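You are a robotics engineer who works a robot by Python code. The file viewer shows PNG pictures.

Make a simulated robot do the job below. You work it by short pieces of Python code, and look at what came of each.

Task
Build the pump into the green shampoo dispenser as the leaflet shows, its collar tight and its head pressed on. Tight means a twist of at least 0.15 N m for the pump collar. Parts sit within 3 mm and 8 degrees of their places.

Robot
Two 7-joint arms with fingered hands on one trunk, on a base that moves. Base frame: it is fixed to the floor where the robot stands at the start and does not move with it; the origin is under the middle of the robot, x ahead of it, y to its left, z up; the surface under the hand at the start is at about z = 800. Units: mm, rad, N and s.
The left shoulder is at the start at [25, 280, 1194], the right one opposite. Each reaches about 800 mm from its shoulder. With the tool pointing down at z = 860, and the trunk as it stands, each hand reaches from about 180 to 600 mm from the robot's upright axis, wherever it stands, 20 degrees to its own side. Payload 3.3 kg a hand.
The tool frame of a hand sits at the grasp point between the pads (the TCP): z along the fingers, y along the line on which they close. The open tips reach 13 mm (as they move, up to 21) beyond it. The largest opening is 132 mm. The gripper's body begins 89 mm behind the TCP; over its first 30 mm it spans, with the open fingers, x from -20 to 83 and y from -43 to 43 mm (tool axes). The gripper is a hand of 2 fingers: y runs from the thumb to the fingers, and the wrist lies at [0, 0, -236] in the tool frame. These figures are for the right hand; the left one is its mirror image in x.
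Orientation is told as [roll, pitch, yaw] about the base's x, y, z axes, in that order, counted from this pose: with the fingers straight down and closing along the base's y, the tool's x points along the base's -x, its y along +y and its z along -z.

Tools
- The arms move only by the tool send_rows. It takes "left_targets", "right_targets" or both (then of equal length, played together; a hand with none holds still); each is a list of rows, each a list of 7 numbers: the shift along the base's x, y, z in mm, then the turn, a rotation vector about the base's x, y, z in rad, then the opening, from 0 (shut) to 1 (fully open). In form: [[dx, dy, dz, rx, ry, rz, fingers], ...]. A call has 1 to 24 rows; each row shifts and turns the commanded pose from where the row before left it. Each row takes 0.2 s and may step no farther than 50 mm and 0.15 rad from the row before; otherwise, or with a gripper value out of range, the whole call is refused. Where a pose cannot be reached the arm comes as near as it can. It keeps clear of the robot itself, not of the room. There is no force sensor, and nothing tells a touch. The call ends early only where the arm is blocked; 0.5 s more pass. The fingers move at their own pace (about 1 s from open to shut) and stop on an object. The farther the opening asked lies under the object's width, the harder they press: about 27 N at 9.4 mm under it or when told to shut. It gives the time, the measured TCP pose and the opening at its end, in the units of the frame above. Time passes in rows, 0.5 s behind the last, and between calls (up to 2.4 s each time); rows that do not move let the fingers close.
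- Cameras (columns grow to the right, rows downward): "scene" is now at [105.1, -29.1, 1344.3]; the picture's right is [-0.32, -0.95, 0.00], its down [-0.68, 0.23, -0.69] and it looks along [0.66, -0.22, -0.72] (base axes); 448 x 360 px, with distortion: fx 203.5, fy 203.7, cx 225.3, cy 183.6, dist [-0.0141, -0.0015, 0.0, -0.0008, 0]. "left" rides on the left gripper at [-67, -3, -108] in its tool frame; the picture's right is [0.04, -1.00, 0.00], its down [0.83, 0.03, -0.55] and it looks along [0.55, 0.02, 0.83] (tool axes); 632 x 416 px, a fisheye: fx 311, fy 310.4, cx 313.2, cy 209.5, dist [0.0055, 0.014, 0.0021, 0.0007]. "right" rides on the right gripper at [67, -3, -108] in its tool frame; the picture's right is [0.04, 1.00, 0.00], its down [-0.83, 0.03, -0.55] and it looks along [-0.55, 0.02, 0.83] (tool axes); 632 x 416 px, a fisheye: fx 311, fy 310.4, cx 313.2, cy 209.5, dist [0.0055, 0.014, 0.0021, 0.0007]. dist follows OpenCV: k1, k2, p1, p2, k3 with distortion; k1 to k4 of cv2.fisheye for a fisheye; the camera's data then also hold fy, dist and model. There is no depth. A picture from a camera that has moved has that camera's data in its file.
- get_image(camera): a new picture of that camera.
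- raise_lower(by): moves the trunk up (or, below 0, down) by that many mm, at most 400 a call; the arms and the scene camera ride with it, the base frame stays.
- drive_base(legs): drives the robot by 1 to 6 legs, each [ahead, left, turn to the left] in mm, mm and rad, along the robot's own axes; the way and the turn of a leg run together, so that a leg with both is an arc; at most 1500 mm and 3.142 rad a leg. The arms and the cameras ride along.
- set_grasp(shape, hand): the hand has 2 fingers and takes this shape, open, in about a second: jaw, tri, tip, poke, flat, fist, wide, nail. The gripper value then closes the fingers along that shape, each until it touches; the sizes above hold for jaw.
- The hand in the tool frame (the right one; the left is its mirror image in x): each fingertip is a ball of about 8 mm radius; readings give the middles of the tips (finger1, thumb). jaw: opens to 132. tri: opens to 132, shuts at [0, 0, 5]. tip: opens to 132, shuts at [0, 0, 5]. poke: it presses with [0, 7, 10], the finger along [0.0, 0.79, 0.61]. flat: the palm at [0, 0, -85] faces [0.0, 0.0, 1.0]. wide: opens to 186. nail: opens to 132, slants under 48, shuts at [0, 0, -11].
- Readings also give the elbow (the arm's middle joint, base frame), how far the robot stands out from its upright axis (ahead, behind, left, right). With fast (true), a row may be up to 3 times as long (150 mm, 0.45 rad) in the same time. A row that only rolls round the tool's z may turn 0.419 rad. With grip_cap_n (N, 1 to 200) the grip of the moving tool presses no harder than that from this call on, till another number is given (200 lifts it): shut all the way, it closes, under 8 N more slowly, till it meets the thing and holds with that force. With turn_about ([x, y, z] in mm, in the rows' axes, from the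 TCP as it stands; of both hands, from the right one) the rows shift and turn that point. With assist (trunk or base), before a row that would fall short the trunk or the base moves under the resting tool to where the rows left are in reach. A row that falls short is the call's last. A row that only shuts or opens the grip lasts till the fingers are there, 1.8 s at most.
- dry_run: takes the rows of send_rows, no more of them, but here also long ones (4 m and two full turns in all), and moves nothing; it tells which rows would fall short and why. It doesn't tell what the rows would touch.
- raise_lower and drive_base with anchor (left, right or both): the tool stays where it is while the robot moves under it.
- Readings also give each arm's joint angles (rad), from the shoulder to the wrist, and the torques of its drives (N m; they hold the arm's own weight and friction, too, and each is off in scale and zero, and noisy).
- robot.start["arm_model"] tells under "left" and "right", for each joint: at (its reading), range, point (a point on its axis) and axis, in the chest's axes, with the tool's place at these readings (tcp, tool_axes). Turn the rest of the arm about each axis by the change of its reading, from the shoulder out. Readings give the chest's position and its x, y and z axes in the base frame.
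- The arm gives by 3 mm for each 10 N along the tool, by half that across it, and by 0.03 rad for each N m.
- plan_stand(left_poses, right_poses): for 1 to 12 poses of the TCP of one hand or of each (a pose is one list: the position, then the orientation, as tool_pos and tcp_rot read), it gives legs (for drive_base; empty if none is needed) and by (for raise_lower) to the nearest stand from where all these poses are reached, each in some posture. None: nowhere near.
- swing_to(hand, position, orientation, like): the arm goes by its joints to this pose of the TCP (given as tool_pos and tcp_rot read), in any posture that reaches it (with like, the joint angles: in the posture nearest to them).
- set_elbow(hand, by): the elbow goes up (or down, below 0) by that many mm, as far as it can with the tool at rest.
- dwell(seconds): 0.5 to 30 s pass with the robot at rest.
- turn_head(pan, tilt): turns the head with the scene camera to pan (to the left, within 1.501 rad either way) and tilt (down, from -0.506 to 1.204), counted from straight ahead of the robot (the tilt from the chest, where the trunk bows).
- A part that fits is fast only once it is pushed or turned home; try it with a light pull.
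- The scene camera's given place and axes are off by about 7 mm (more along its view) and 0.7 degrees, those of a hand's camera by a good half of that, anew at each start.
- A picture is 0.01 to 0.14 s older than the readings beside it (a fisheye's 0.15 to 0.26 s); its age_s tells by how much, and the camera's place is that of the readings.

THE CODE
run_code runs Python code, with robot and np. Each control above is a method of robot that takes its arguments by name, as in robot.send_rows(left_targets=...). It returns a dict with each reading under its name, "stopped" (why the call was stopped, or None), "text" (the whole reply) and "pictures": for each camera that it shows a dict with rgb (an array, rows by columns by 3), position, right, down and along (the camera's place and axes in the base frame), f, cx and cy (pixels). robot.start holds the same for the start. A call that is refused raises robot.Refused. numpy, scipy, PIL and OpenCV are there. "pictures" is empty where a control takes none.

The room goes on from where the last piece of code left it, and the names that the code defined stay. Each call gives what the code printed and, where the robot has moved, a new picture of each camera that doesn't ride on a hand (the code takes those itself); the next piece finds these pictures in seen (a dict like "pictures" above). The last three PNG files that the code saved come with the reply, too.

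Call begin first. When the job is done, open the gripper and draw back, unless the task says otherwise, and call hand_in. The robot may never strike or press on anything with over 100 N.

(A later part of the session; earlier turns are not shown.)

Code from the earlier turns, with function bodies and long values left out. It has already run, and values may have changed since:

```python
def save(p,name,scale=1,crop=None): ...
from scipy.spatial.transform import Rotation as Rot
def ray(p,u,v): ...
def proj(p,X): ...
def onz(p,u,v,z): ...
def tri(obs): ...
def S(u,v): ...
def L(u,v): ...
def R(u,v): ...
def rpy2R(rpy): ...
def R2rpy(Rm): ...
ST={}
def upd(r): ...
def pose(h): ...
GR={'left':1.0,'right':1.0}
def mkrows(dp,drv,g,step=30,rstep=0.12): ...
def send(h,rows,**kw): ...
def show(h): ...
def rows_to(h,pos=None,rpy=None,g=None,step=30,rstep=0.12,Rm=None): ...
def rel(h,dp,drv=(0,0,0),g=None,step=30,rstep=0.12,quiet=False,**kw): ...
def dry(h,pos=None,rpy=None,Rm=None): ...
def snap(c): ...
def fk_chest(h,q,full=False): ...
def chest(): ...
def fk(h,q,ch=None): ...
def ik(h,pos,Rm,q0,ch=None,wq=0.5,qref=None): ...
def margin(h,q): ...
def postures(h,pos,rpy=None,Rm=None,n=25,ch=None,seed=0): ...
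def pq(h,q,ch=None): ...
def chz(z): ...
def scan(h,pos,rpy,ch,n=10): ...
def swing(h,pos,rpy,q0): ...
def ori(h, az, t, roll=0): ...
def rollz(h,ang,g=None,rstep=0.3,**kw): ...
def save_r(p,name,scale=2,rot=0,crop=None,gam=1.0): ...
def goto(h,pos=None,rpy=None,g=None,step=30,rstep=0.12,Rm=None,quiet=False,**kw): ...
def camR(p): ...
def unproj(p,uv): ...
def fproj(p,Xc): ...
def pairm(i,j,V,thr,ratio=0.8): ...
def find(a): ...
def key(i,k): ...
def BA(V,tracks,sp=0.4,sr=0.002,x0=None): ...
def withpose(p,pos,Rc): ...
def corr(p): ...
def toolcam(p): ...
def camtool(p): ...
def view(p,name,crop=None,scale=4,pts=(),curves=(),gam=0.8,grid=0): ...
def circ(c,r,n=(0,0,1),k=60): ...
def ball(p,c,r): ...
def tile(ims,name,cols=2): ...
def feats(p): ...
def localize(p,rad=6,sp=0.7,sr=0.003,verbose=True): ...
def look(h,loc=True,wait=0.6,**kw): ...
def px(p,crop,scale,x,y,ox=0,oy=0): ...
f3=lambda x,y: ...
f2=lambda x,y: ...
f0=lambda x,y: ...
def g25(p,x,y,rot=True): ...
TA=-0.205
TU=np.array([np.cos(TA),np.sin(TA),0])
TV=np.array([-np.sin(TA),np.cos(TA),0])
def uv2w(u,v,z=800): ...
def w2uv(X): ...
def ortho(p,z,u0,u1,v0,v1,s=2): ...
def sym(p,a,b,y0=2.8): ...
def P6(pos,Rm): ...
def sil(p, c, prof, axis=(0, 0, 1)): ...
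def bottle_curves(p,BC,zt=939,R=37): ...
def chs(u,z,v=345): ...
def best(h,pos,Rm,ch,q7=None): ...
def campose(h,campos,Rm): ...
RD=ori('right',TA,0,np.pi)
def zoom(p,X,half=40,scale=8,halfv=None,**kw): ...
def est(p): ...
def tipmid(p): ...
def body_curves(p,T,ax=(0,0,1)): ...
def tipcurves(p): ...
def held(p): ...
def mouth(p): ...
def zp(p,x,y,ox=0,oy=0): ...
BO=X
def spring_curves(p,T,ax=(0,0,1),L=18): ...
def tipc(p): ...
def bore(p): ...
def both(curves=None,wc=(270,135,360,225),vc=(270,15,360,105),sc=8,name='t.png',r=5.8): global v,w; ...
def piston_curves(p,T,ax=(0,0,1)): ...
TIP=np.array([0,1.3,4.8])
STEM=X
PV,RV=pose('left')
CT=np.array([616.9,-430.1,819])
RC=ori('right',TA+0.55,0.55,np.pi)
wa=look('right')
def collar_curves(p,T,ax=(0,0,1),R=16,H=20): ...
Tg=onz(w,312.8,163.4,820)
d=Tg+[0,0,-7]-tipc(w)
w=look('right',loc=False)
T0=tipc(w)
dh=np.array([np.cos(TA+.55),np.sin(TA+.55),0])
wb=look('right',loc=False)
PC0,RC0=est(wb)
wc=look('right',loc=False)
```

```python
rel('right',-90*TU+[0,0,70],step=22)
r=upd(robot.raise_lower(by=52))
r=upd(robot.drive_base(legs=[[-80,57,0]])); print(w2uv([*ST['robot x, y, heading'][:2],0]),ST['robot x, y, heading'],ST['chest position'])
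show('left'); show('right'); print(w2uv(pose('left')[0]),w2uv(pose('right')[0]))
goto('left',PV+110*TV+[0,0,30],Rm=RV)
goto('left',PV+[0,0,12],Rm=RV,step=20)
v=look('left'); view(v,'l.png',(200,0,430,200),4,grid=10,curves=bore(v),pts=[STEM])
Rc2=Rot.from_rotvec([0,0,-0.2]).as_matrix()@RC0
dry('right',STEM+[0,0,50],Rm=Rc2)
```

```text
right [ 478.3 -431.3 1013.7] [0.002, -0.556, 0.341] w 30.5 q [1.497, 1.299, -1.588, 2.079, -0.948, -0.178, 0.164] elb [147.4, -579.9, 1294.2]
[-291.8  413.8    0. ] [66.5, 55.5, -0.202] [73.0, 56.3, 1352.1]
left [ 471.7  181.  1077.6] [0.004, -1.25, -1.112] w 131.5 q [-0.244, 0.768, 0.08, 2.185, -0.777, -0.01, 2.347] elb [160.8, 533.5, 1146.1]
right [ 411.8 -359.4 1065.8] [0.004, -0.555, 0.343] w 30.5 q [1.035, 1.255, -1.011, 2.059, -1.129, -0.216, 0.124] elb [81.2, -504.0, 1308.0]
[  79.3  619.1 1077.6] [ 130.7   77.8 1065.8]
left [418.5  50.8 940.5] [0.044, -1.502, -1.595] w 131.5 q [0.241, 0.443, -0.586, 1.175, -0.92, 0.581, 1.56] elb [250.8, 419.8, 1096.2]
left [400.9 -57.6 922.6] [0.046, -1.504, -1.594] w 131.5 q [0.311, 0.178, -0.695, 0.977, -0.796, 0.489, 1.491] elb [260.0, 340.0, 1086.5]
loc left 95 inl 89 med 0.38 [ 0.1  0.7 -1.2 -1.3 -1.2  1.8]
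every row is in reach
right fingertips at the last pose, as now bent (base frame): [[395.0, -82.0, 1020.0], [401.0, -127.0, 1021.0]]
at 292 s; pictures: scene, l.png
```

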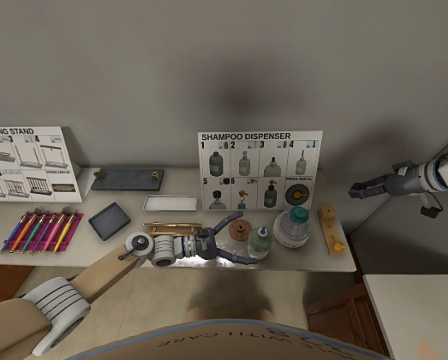

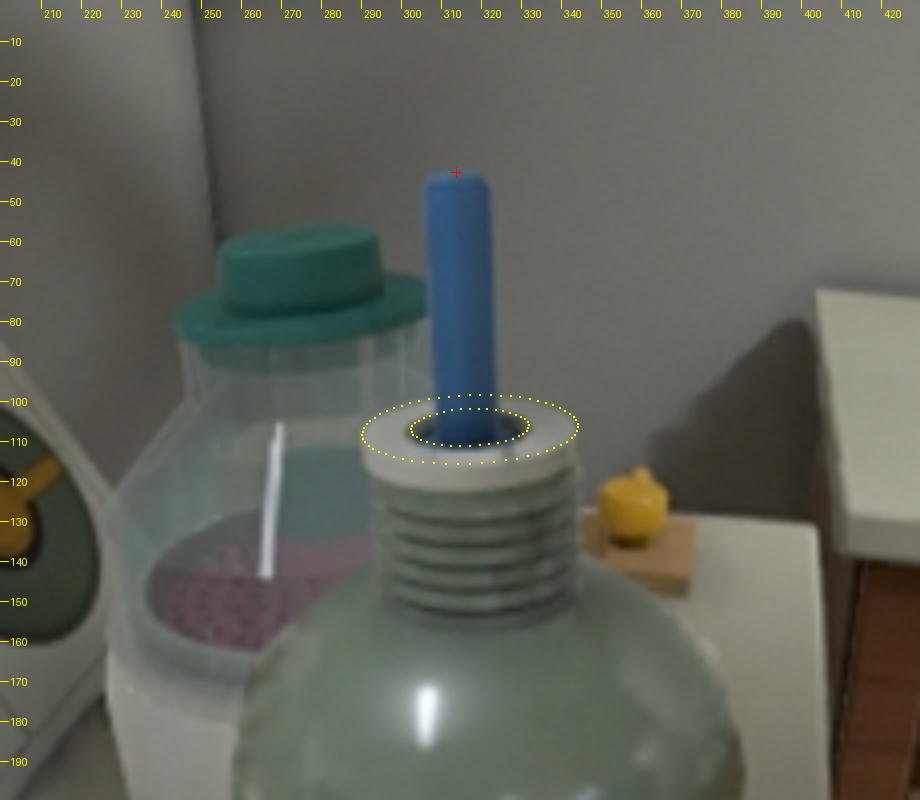

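```python
tw=toolcam(wc)
# collar top centre in the tool frame: on the ray through its hole, 7 mm above the fingertips' level
axC=RC0.T@[0,0,1]; o,d=ray(tw,316.2,208.3); cH=o+d*((TIP@axC+7.0)-o@axC)/(d@axC); print(cH,axC*100)
goto('right',STEM+[0,0,75]-Rc2@cH,Rm=Rc2,step=22)
p,Rm=pose('right'); rel('right',STEM+[0,0,27]-(p+Rm@cH),step=10)
def heldC(p): a_,Rr=camtool(p); return a_+Rr@cH,Rr@axC
def bothC(name='t.png',wc=(255,100,375,240),vc=(255,0,375,140),sc=6):
    global w,v
    w=look('right',verbose=False); v=look('left',verbose=False); T,ax=heldC(w); print('collar top',T,ax*100)
    ims=[view(x,None,c,sc,grid=10,gam=0.6,curves=bore(x)+collar_curves(x,T,ax,R=16.7)+[(sil(x,BO,[(0,4),(31.5,4)]),'lime')]) for x,c in((w,wc),(v,vc))]
    tile(ims,name); return ims
bothC()
```

```text
[-2.9  2.3 -1.6] [-52.7   0.2 -85. ]
right [ 395.5 -109.3 1048.9] [-0.003, -0.555, 0.146] w 30.2 q [1.684, 0.176, -1.866, 2.313, -1.419, -0.649, 1.808] elb [316.1, -304.7, 1378.7]
right [ 394.  -106.6  997. ] [0.002, -0.555, 0.146] w 30.1 q [1.618, 0.129, -2.058, 2.204, -1.22, -0.796, 1.703] elb [316.5, -293.8, 1352.6]
collar top [ 393.6 -103.3 1000.1] [  0.3   0.1 100. ]
at 298 s; pictures: scene, t.png
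```

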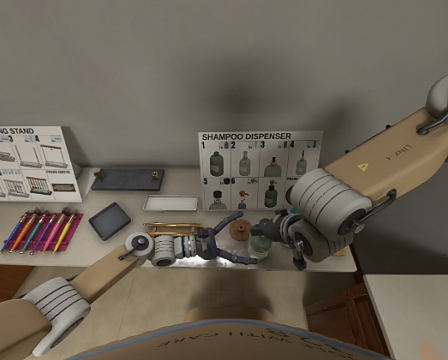

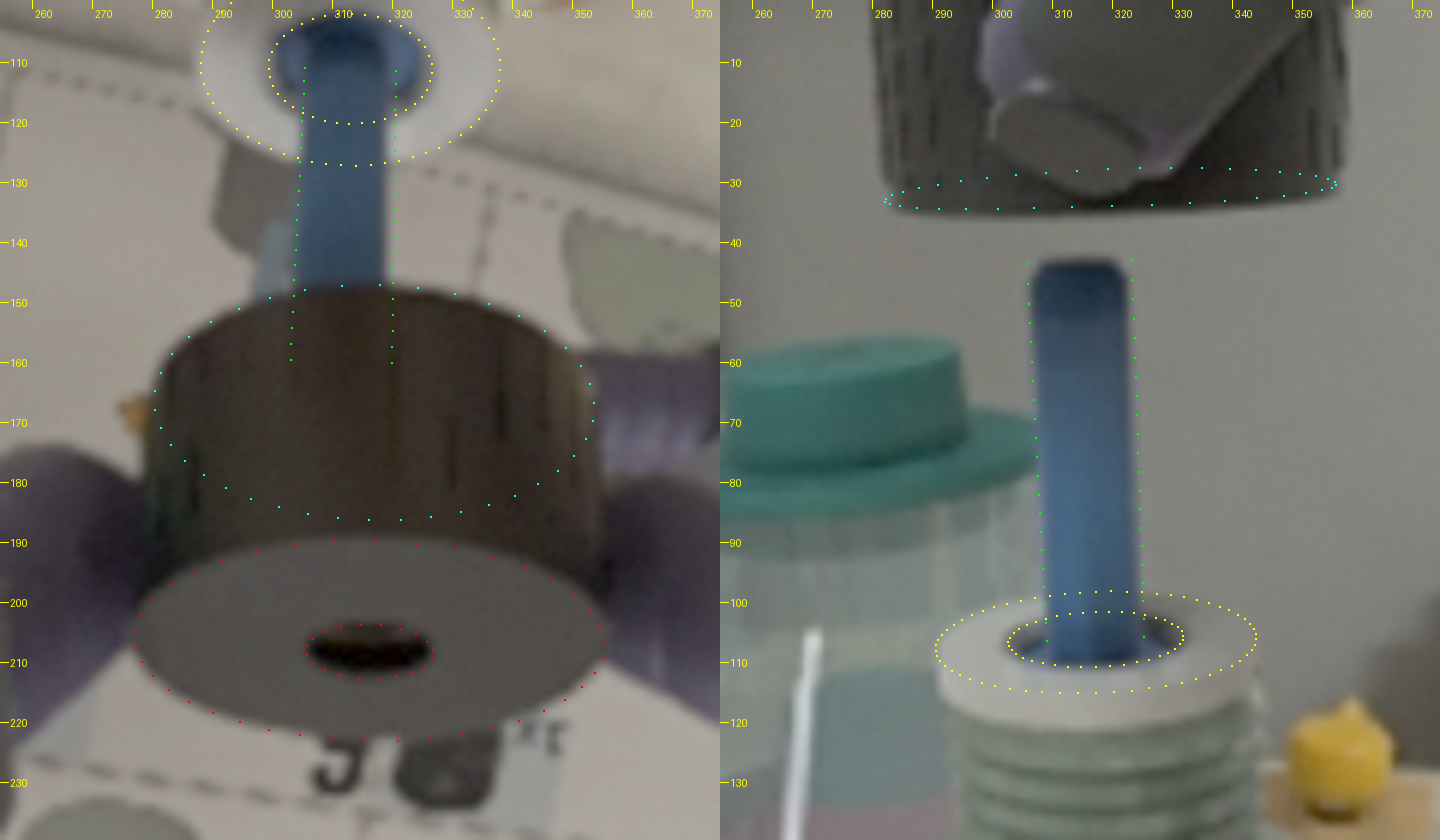

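```python
rel('right',[2.6,-2.5,-4],step=3)
rel('right',[0,0,-15],step=4)
bothC()
```

```text
right [ 395.5 -107.1  993.1] [0.0, -0.555, 0.146] w 30.1 q [1.606, 0.145, -2.061, 2.192, -1.199, -0.803, 1.663] elb [317.5, -298.9, 1349.6]
right [ 396.6 -108.9  977.4] [0.002, -0.555, 0.146] w 30.1 q [1.559, 0.162, -2.079, 2.149, -1.148, -0.841, 1.585] elb [310.1, -301.5, 1336.0]
collar top [ 397.2 -106.5  980.6] [  0.1   0.1 100. ]
at 301 s; pictures: scene, t.png
```

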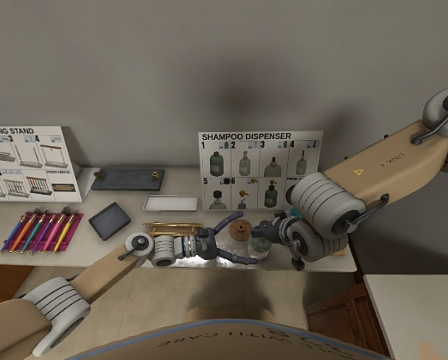

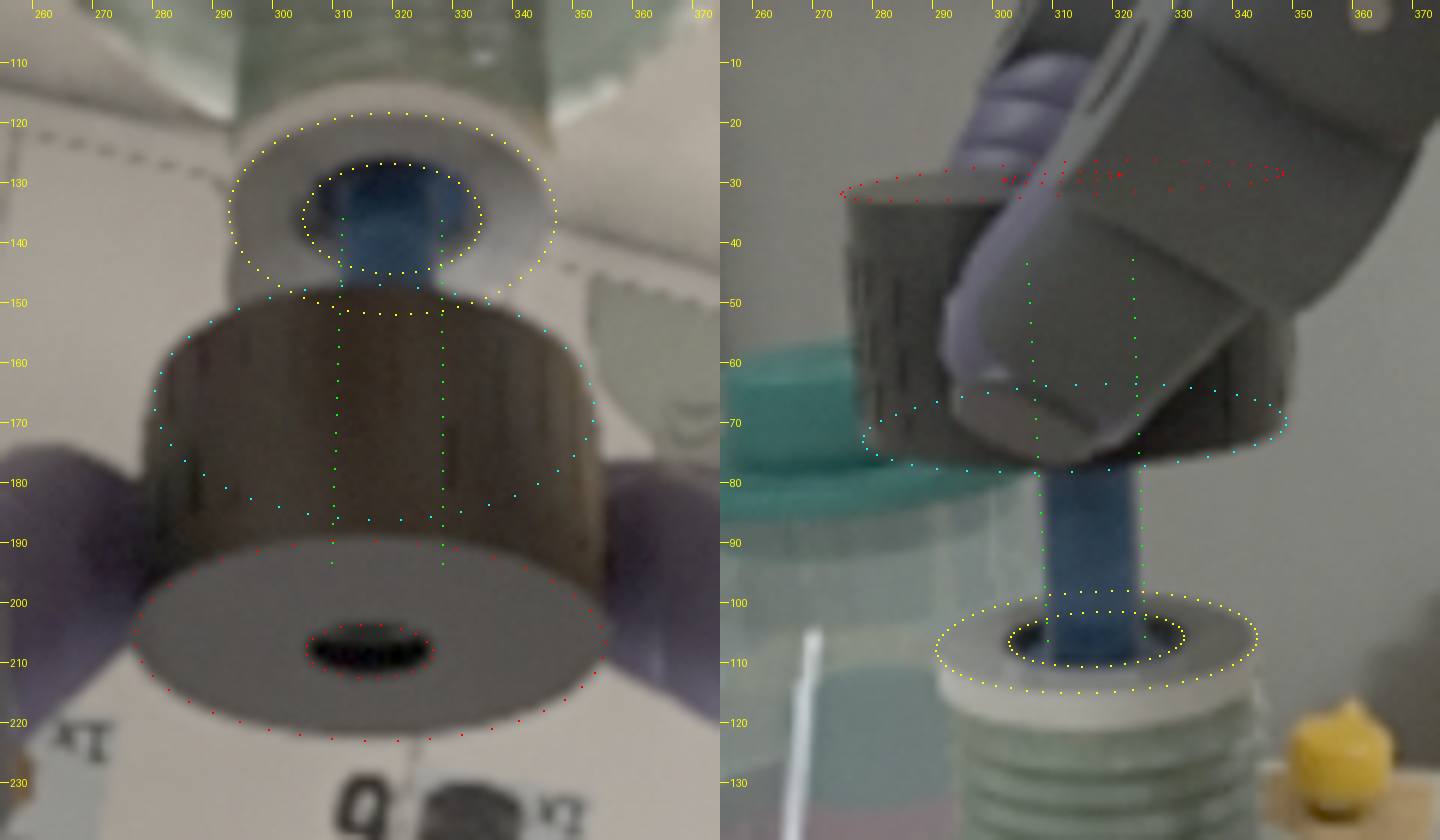

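```python
rel('right',[-1.1,0.9,0],step=3)
ia=bothC()
rel('right',[0,0,-3.5],step=1.5); print(ST['right_joint torques'])
ib=bothC(); tile(ia+ib,'t.png')
```

```text
right [ 396.  -107.5  978.5] [0.002, -0.555, 0.146] w 30.1 q [1.559, 0.154, -2.077, 2.154, -1.159, -0.841, 1.602] elb [314.2, -295.2, 1334.7]
collar top [ 396.  -104.8  980.9] [  0.1   0.2 100. ]
right [ 397.5 -108.1  974.8] [0.002, -0.555, 0.146] w 30.1 q [1.55, 0.155, -2.08, 2.142, -1.147, -0.848, 1.585] elb [313.6, -299.4, 1333.2]
[11.62, 0.79, 4.36, 0.3, 0.1, -0.5, 0.01]
collar top [ 396.2 -106.   977.1] [  0.    0.1 100. ]
at 305 s; pictures: scene, t.png
```

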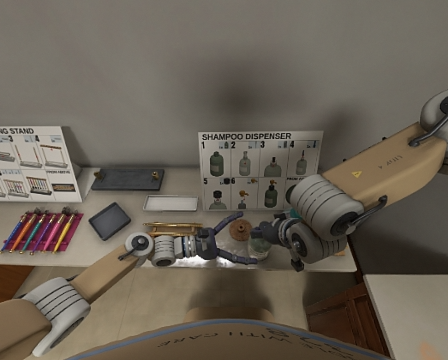

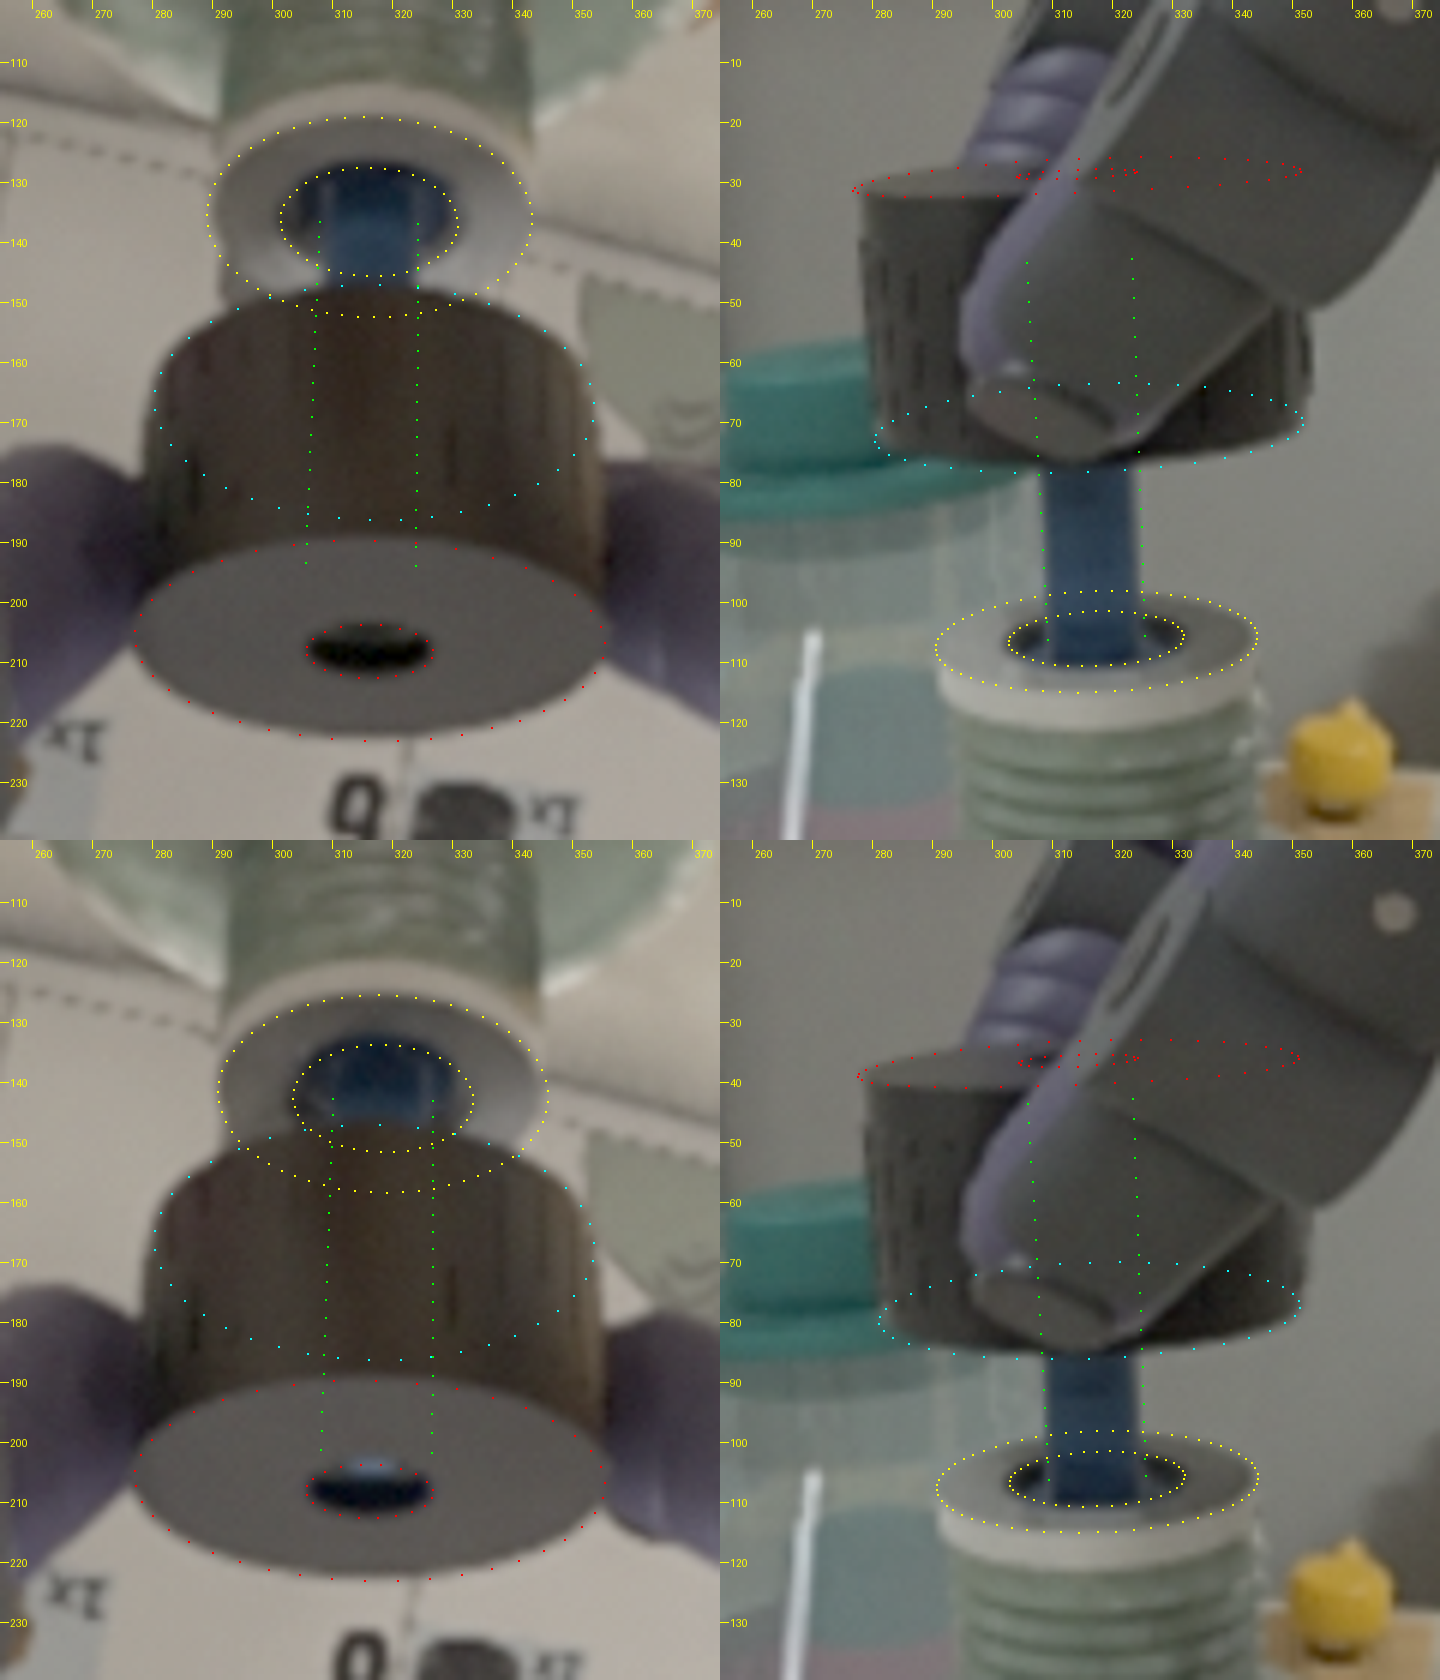

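```python
rel('right',[0,0,-6],step=1.5); print(ST['right_joint torques'])
ia=bothC()
```

```text
right [ 395.2 -107.   966.5] [0.002, -0.555, 0.146] w 30.1 q [1.546, 0.15, -2.107, 2.133, -1.115, -0.86, 1.571] elb [311.1, -298.3, 1330.5]
[11.36, 0.97, 4.2, 0.16, 0.13, -0.45, 0.02]
collar top [ 395.5 -105.6  970.7] [  0.    0.1 100. ]
at 307 s; pictures: scene, t.png
```

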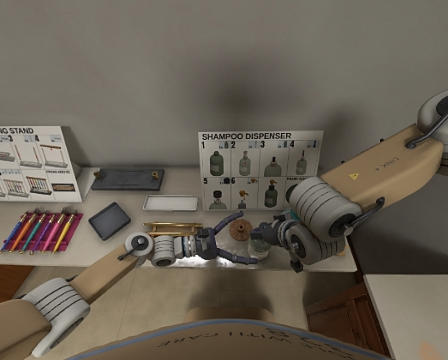

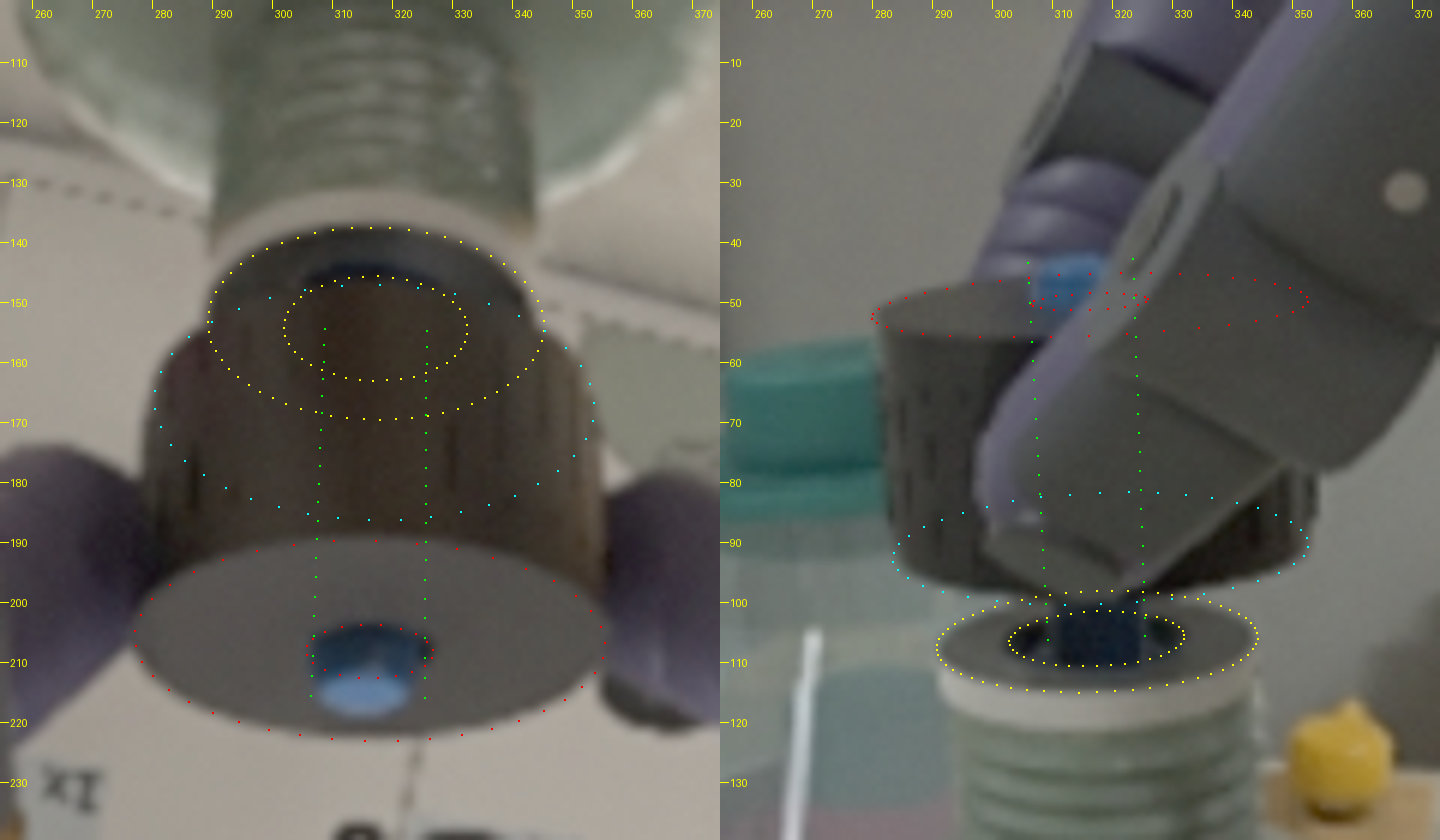

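```python
def jac(h):
    q=np.array(ST[h+'_joint angles']); p0,R0_,_=fk(h,q); J=np.zeros((6,7))
    for i in range(7):
        qq=q.copy(); qq[i]+=1e-4; p1,R1,_=fk(h,qq); J[:3,i]=(p1-p0)/1e-4/1000; J[3:,i]=Rot.from_matrix(R1@R0_.T).as_rotvec()/1e-4
    return J
def wrench(h,t0):
    # force of the surroundings on the tool (3 components), from the change of drive torques
    J=jac(h); dt=np.array(ST[h+'_joint torques'])-t0; Wt=np.array([1,1,1,2,5,5,0.])
    return -np.linalg.lstsq(J[:3].T*Wt[:,None],dt*Wt,rcond=None)[0]
rel('right',[0.5,0,-6],step=2); t0=np.array(ST['right_joint torques'])
for k in range(9):
    rel('right',[0,0,-2],quiet=True); f=wrench('right',t0); print(k,ST['right_tool_pos'],ST['right_joint torques'],f)
    if f[2]>2.5: break
ia=bothC(wc=(255,130,375,270),vc=(255,30,375,170))
```

```text
right [ 398.  -107.1  960.8] [0.0, -0.555, 0.146] w 30.1 q [1.524, 0.155, -2.115, 2.112, -1.089, -0.874, 1.536] elb [315.8, -298.7, 1325.0]
0 [396.5, -107.2, 959.0] [12.29, 1.01, 4.14, 0.91, 0.11, -0.47, 0.01] [ 1.7  0.4 -2.1]
1 [396.2, -107.3, 957.7] [12.0, 0.17, 4.36, 0.37, 0.16, -0.56, 0.01] [-0.1 -0.3  0.1]
2 [396.9, -106.8, 955.4] [12.11, 0.41, 4.43, 0.96, 0.13, -0.47, 0.0] [ 1.8  0.2 -2.2]
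3 [395.5, -107.6, 953.3] [12.12, 0.43, 4.61, 0.31, 0.23, -0.44, 0.04] [-0.2 -0.6  0.8]
4 [395.5, -106.8, 951.3] [12.15, 0.13, 4.03, 0.37, 0.08, -0.59, -0.03] [ 0.   0.1 -0.2]
5 [395.4, -107.5, 950.8] [12.56, 0.54, 4.24, 0.4, 0.06, -0.59, 0.08] [ 0.3  0.3 -1. ]
6 [395.5, -107.4, 949.2] [11.06, 0.19, 3.69, 0.84, 0.21, -0.24, 0.05] [ 1.1 -0.4  1.1]
7 [398.1, -108.1, 947.4] [10.14, -0.21, 3.07, 1.19, 0.09, 0.19, 0.08] [ 2.4 -0.   2.4]
8 [396.9, -106.8, 945.3] [9.24, 0.46, 2.93, 0.72, 0.24, 0.36, 0.02] [ 0.7 -0.9  6.5]
collar top [ 397.  -105.4  948.7] [ -0.4   0.  100. ]
at 314 s; pictures: scene, t.png
```

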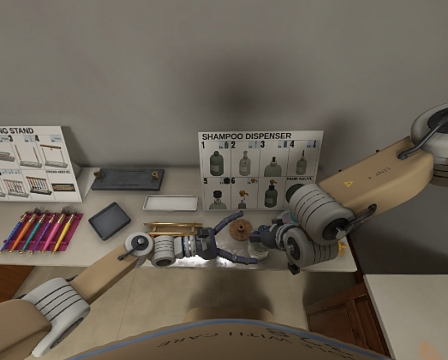

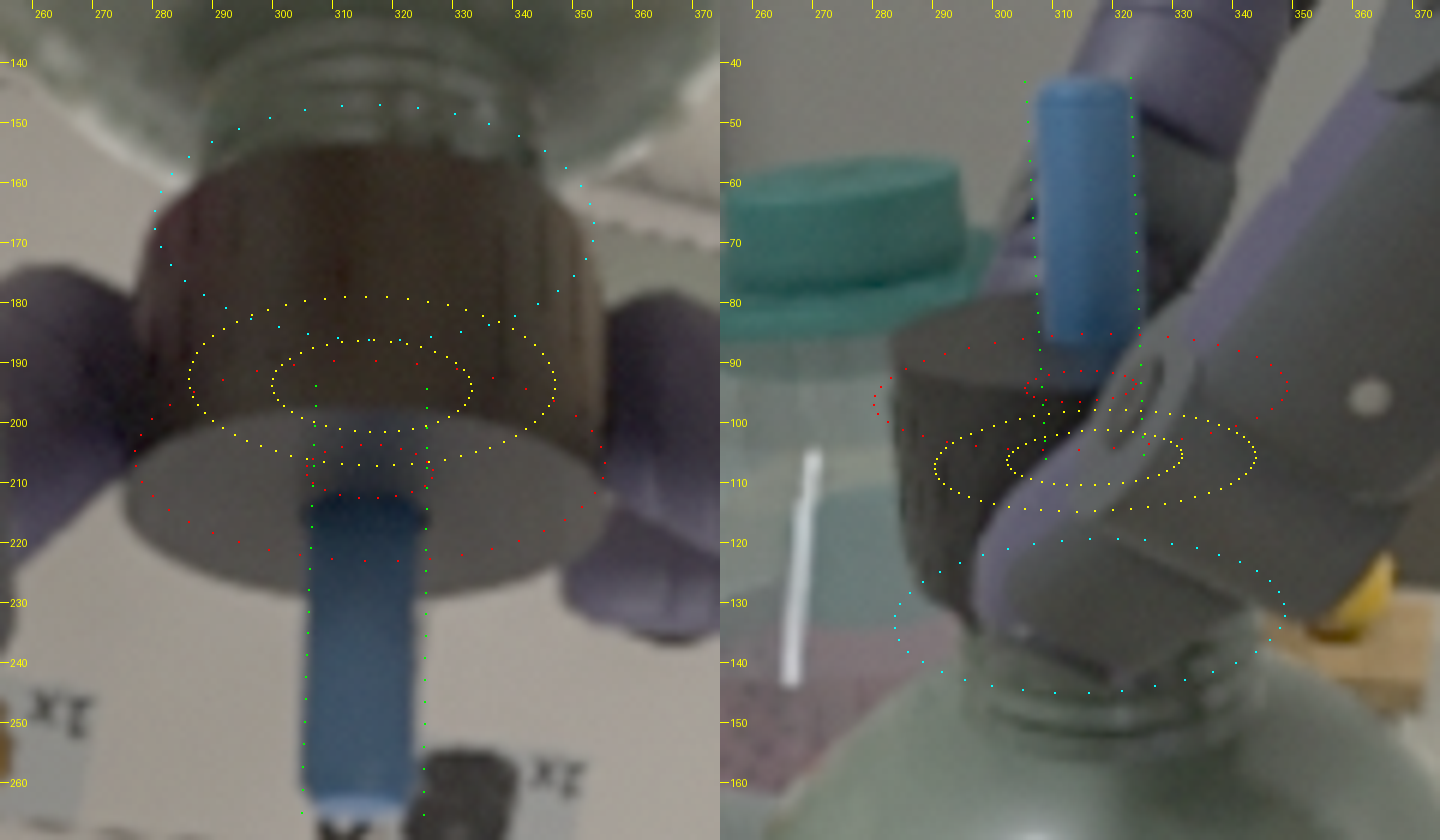

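```python
rel('right',[0,0,1.5],quiet=True)
send('right',[[0,0,0,0,0,0,g] for g in (0.26,0.3,0.34,0.38)])
p,Rm=pose('right'); rel('right',-25*Rm[:,2]+[0,0,35],step=12)
goto('right',[BO[0],BO[1],1010],Rm=RD)
w=look('right'); v=look('left')
CTOP=np.array([396.1,-105.6,953.])
tile([zoom(x,CTOP,55,6,gam=0.6,curves=collar_curves(x,CTOP,R=16.7)) for x in (w,v)],'t.png')
RH=ori('left',TA-1.25,1.4,0); BC=np.array([395.9,-106.1,0]); PH=BC+[0,0,883]-3*RH[:,2]
q,e=ik('left',PH,RH,ST['left_joint angles']); pq('left',q); print(e); dry('left',PH,Rm=RH)
```

```text
right [ 384.4 -109.8 1002.4] [0.001, -0.554, 0.147] w 50.4 q [1.628, 0.124, -2.053, 2.26, -1.274, -0.801, 1.784] elb [319.9, -288.3, 1354.7]
right [ 396.  -104.4 1009. ] [-0.004, 0.002, -0.209] w 50.4 q [1.721, 0.089, -1.937, 1.7, -1.206, 0.098, 1.611] elb [316.3, -279.1, 1386.0]
loc right 75 inl 61 med 0.26 [-0.6  0.4  0.9  0.8 -4.6 -2. ]
loc left 100 inl 88 med 0.47 [-1.   1.3 -1.  -1.2 -0.5  1. ]
[0.3, 0.02, -0.73, 0.84, -0.62, 0.38, 1.46] m 0.42 elb [ 246.7  296.  1081. ]
0.00046650225634036683
every row is in reach
left fingertips at the last pose, as now bent (base frame): [[469.0, -102.0, 883.0], [322.0, -120.0, 884.0]]
at 321 s; pictures: scene, t.png
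```

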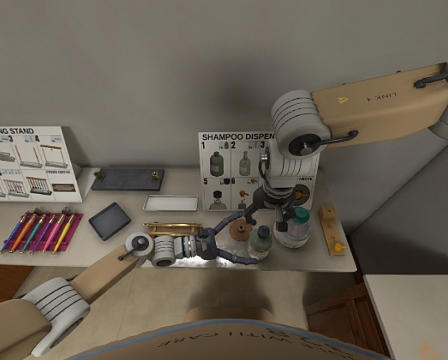

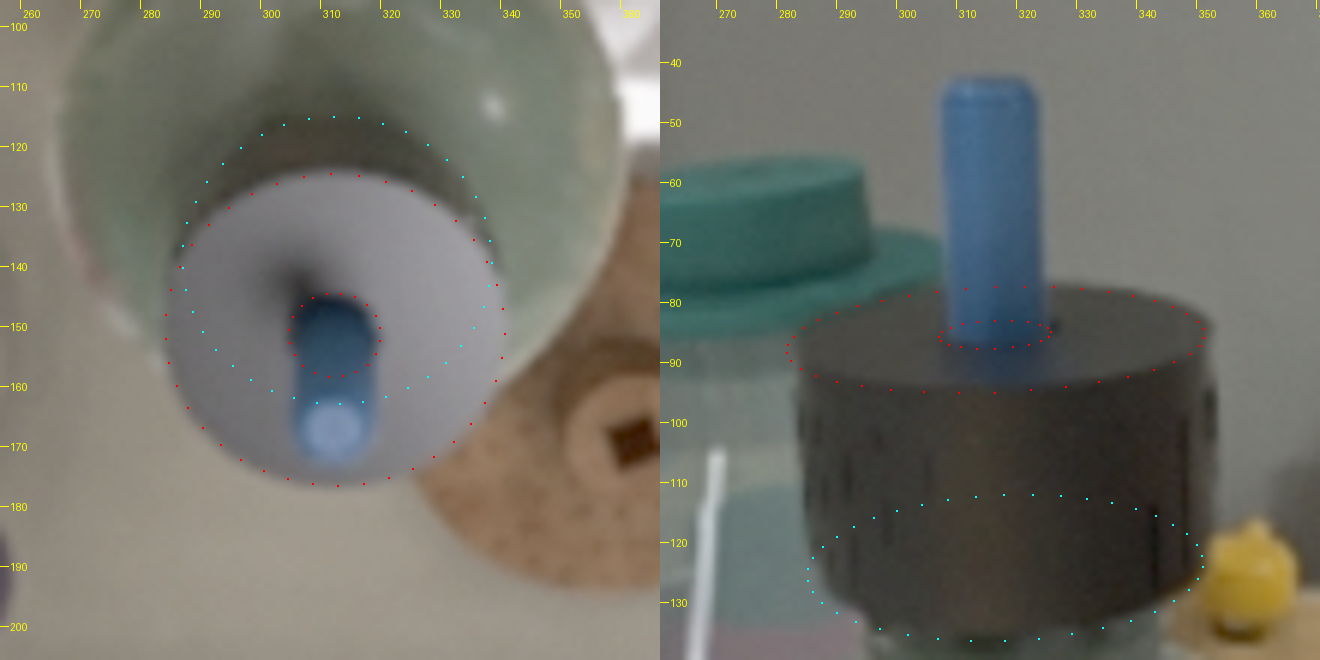

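```python
goto('left',PH,Rm=RH,g=0.7,step=12)
v=look('left')
a_,Rr=est(v); tm=a_+Rr@np.array([0,-1.0,4.8]); print(tm,BC)
view(v,'l.png',scale=2,curves=bottle_curves(v,BC)+collar_curves(v,CTOP,R=16.7)+tipcurves(v))
```

```text
left [ 394.5 -106.9  884. ] [-0.027, -1.4, -1.428] w 91.6 q [0.284, 0.023, -0.717, 0.864, -0.627, 0.36, 1.454] elb [239.9, 295.1, 1079.4]
loc left 65 inl 53 med 0.5 [-0.3  0.9 -0.8 -1.7 -0.6 -2.5]
[ 393.6 -110.5  882.5] [ 395.9 -106.1    0. ]
at 323 s; pictures: scene, l.png
```

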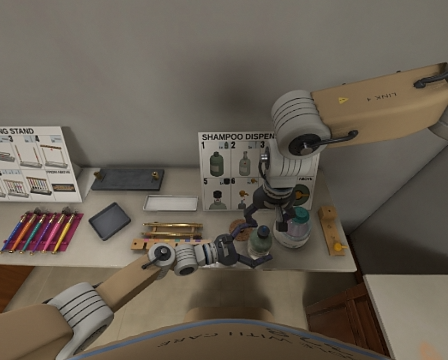

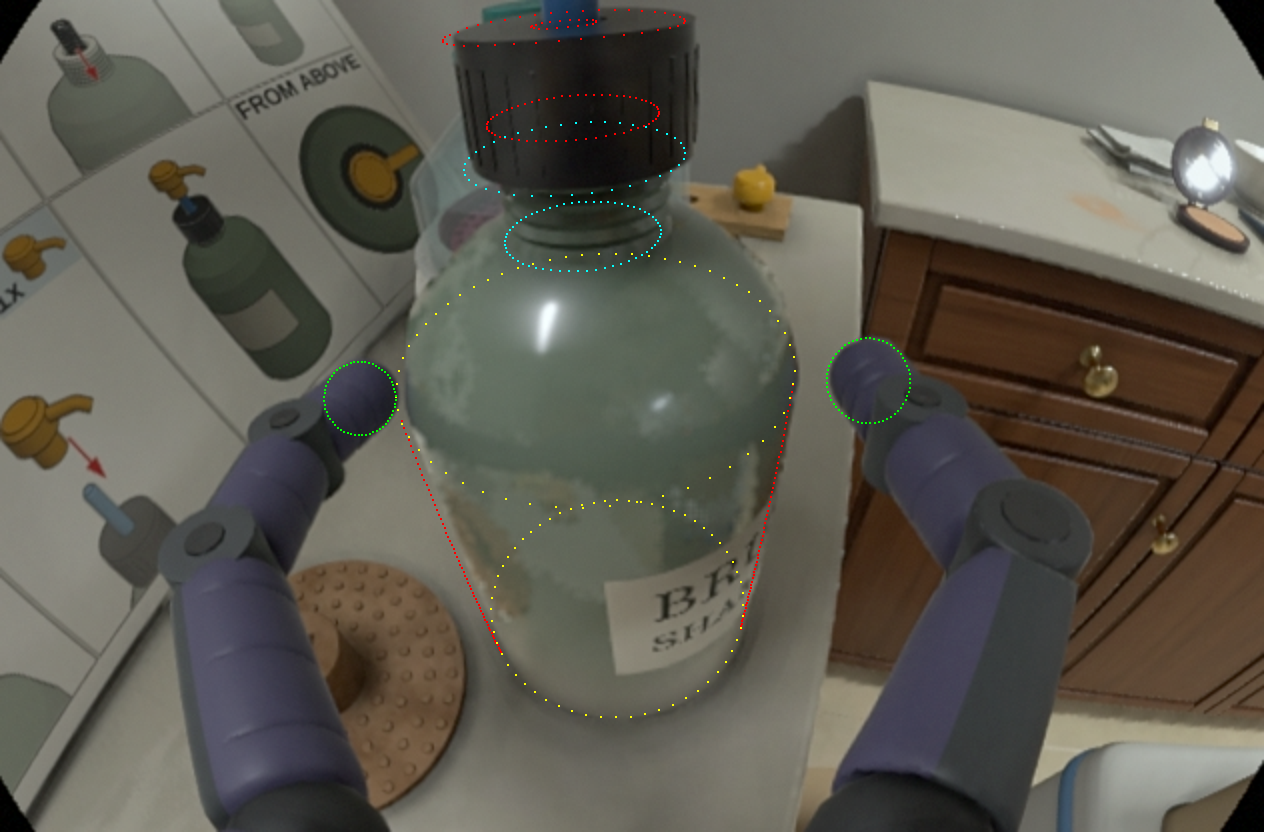

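```python
rel('left',[1.2,3.2,2],g=0.62)
rel('left',[0,0,0],g=0.0,grip_cap_n=6); print(ST['left_fingertips'])
rel('left',[0,0,0],g=0.0,grip_cap_n=200); print(ST['left_fingertips'],ST['left_joint torques'])
goto('right',[BO[0],BO[1],985],Rm=RD,g=0.38)
w=look('right'); v=look('left')
tile([zoom(w,CTOP,55,6,gam=0.6,curves=collar_curves(w,CTOP,R=16.7)),view(v,None,(200,0,400,150),4.5,grid=10,gam=0.6,curves=collar_curves(v,CTOP,R=16.7))],'t.png')
```

```text
left [ 394.6 -102.7  885.6] [-0.027, -1.398, -1.427] w 82.4 q [0.279, 0.033, -0.71, 0.887, -0.634, 0.347, 1.461] elb [242.9, 296.3, 1079.0]
left [ 394.7 -103.   886. ] [-0.029, -1.402, -1.429] w 70.6 q [0.281, 0.033, -0.71, 0.885, -0.634, 0.349, 1.461] elb [242.4, 297.1, 1080.9]
[[-0.3, 41.3, 5.4], [0.4, -44.7, 5.8]]
left [ 395.5 -104.9  885.5] [-0.026, -1.399, -1.433] w 65.4 q [0.281, 0.033, -0.71, 0.885, -0.632, 0.349, 1.459] elb [242.4, 297.1, 1080.9]
[[-0.1, 40.1, 5.1], [0.5, -43.3, 3.9]] [7.77, -2.39, 2.76, 4.69, -0.64, 0.92, -0.09]
right [ 399.1 -105.5  984.9] [0.004, 0.001, -0.206] w 50.4 q [1.663, 0.079, -1.969, 1.649, -1.171, 0.058, 1.569] elb [320.4, -277.5, 1370.5]
loc right 63 inl 52 med 0.34 [-0.1  0.   0.5  2.6 -0.5 -0. ]
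loc left 72 inl 60 med 0.6 [-0.   0.8 -0.1 -1.7  1.9 -0.6]
at 327 s; pictures: scene, t.png
```

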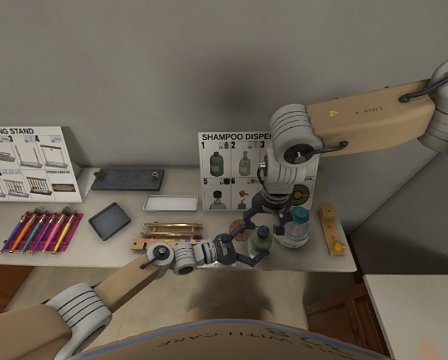

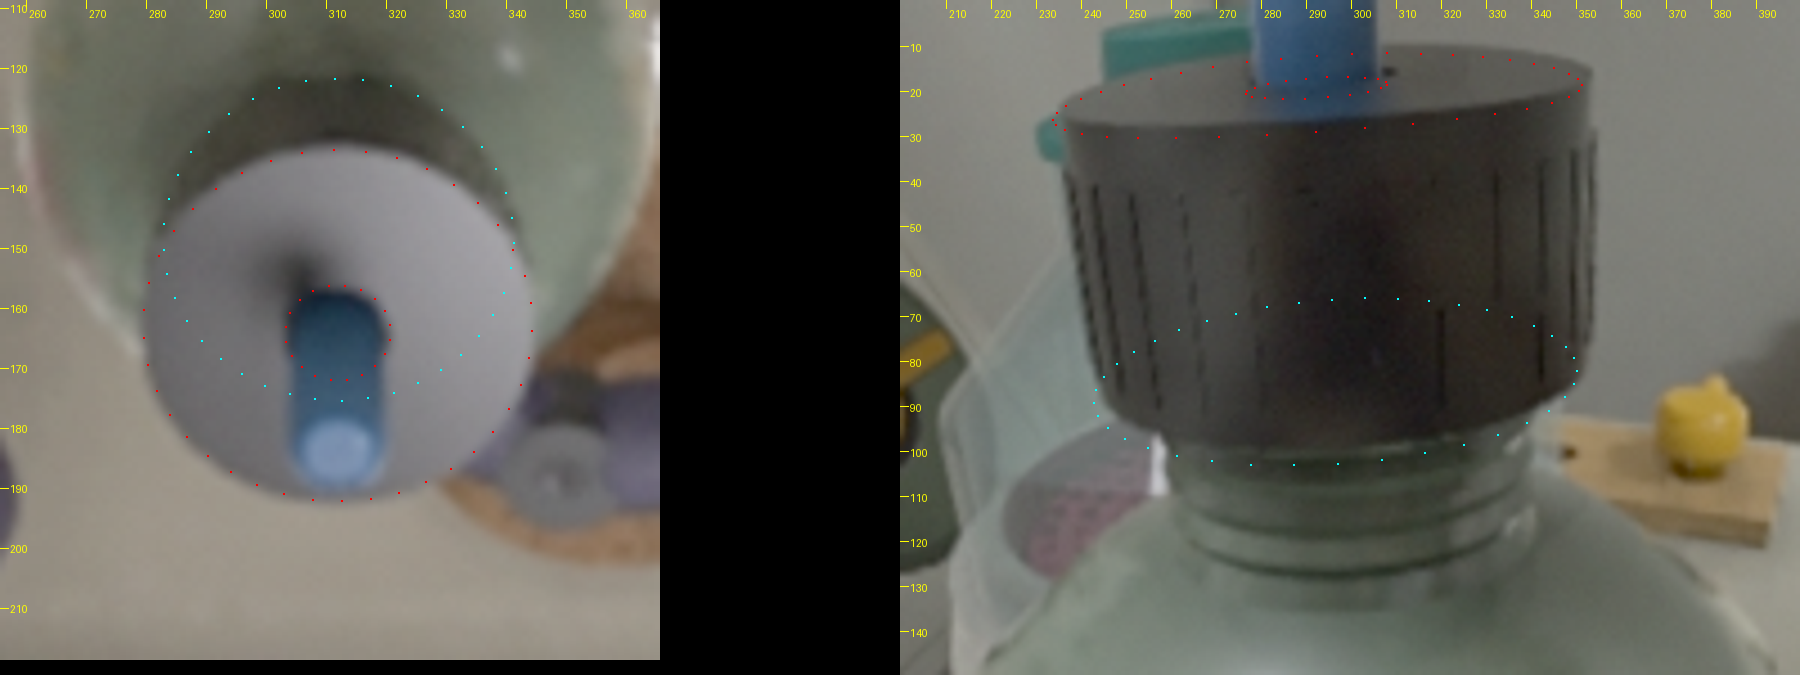

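```python
CTOP=np.array([395.9,-105.7,953.6])
def turn(ang,n=None,dz=0,dxy=(0,0),g=None,**kw):
    # ang>0: clockwise seen from above
    n=n or int(max(1,np.ceil(abs(ang)/0.14)))
    return send('right',[[dxy[0]/n,dxy[1]/n,dz/n,0,0,-ang/n,GR['right'] if g is None else g]]*n,**kw)
def line(tag=''):
    p,Rm=pose('right'); print(tag,p,'tilt',np.round(Rm[:2,2]*1000),'q',ST['right_joint angles'],'t7',ST['right_joint torques'][6],'w',ST['right_gripper_width'])
line()
for k in range(5): turn(-0.8); line('back')
for k in range(6): turn(0.8); line('fwd')
```

```text
[ 399.  -105.6  985.3] tilt [2. 4.] q [1.663, 0.082, -1.969, 1.651, -1.169, 0.056, 1.569] t7 0.19 w 50.4
back [ 397.5 -105.2  985.2] tilt [-2.  1.] q [1.745, 0.042, -2.094, 1.677, -1.04, 0.117, 0.824] t7 0.09 w 50.4
back [ 397.  -104.3  984.5] tilt [-5.  2.] q [1.81, 0.002, -2.19, 1.693, -0.932, 0.166, 0.07] t7 0.06 w 50.4
back [ 397.1 -104.8  985.2] tilt [-1. -4.] q [1.843, -0.028, -2.25, 1.698, -0.866, 0.185, -0.698] t7 0.11 w 50.4
back [ 396.6 -104.7  985.6] tilt [ 5. -7.] q [1.862, -0.038, -2.269, 1.714, -0.841, 0.185, -1.478] t7 0.07 w 50.4
back [ 396.4 -104.3  984.3] tilt [ 1. -1.] q [1.843, -0.026, -2.251, 1.71, -0.86, 0.175, -2.288] t7 0.15 w 50.4
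fwd [ 398.1 -105.1  985.8] tilt [0. 0.] q [1.763, 0.03, -2.124, 1.684, -1.009, 0.126, -1.557] t7 -0.03 w 50.4
fwd [ 396.1 -105.5  983.8] tilt [-2. -2.] q [1.677, 0.07, -1.998, 1.658, -1.145, 0.068, -0.815] t7 0.06 w 50.4
fwd [ 395.8 -105.2  984.5] tilt [-3.  4.] q [1.632, 0.086, -1.934, 1.637, -1.208, 0.035, -0.047] t7 0.15 w 50.4
fwd [ 395.9 -105.6  984.6] tilt [-4. -0.] q [1.651, 0.08, -1.95, 1.644, -1.194, 0.051, 0.761] t7 0.01 w 50.4
fwd [ 396.  -105.   984.5] tilt [-3.  5.] q [1.642, 0.091, -1.929, 1.649, -1.211, 0.042, 1.559] t7 0.09 w 50.4
fwd [ 397.1 -105.7  984.6] tilt [-2.  3.] q [1.625, 0.098, -1.904, 1.642, -1.236, 0.028, 2.344] t7 0.08 w 50.4
at 345 s; pictures: scene
```

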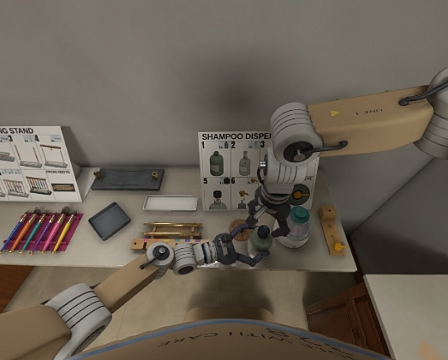

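```python
ECC=np.array([0,1.8,0])
def turn(ang,n=None,dz=0,dxy=(0,0),g=None,**kw):
    n=n or int(max(1,np.ceil(abs(ang)/0.14)))
    rows=[[dxy[0]/n,dxy[1]/n,dz/n,0,0,-ang/n,GR['right'] if g is None else g]]*n
    for i in range(0,n,24):
        r=send('right',rows[i:i+24],turn_about=[float(x) for x in pose('right')[1]@ECC],**kw)
    return r
turn(-4.7); line()
TIP=np.array([0,1.8,4.8])
w=look('right'); print(tipmid(w))
rel('right',CTOP+[0,0,-7.5]-tipmid(w),step=8)
w=look('right'); v=look('left'); print(tipmid(w))
T0=tipc(w); T0[2]=CTOP[2]
tile([zoom(w,T0,80,5,gam=0.6,curves=collar_curves(w,T0,R=16.7)+tipcurves(w)),view(v,None,(160,0,440,200),3.5,grid=10,gam=0.6)],'t.png')
```

```text
[ 397.9 -101.7  984.6] tilt [-1.  1.] q [1.841, -0.035, -2.253, 1.693, -0.859, 0.187, -2.197] t7 0.08 w 50.4
loc right 33 inl 31 med 0.29 [-1.2 -1.3 -0.2  2.6 -1.  -4.5]
[ 398.9 -103.4  980.3]
right [ 394.9 -106.3  951.4] [-0.001, -0.003, -2.588] w 50.4 q [1.724, -0.024, -2.246, 1.637, -0.887, 0.108, -2.248] elb [324.2, -249.1, 1381.9]
loc right 10 inl 8 med 0.26 [-0.7 -1.6 -0.4  1.7  0.5 -4.3]
loc left 72 inl 61 med 0.5 [ 0.3  0.8 -0.3 -2.2  1.3 -0.6]
[ 396.  -106.6  946.9]
at 356 s; pictures: scene, t.png
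```

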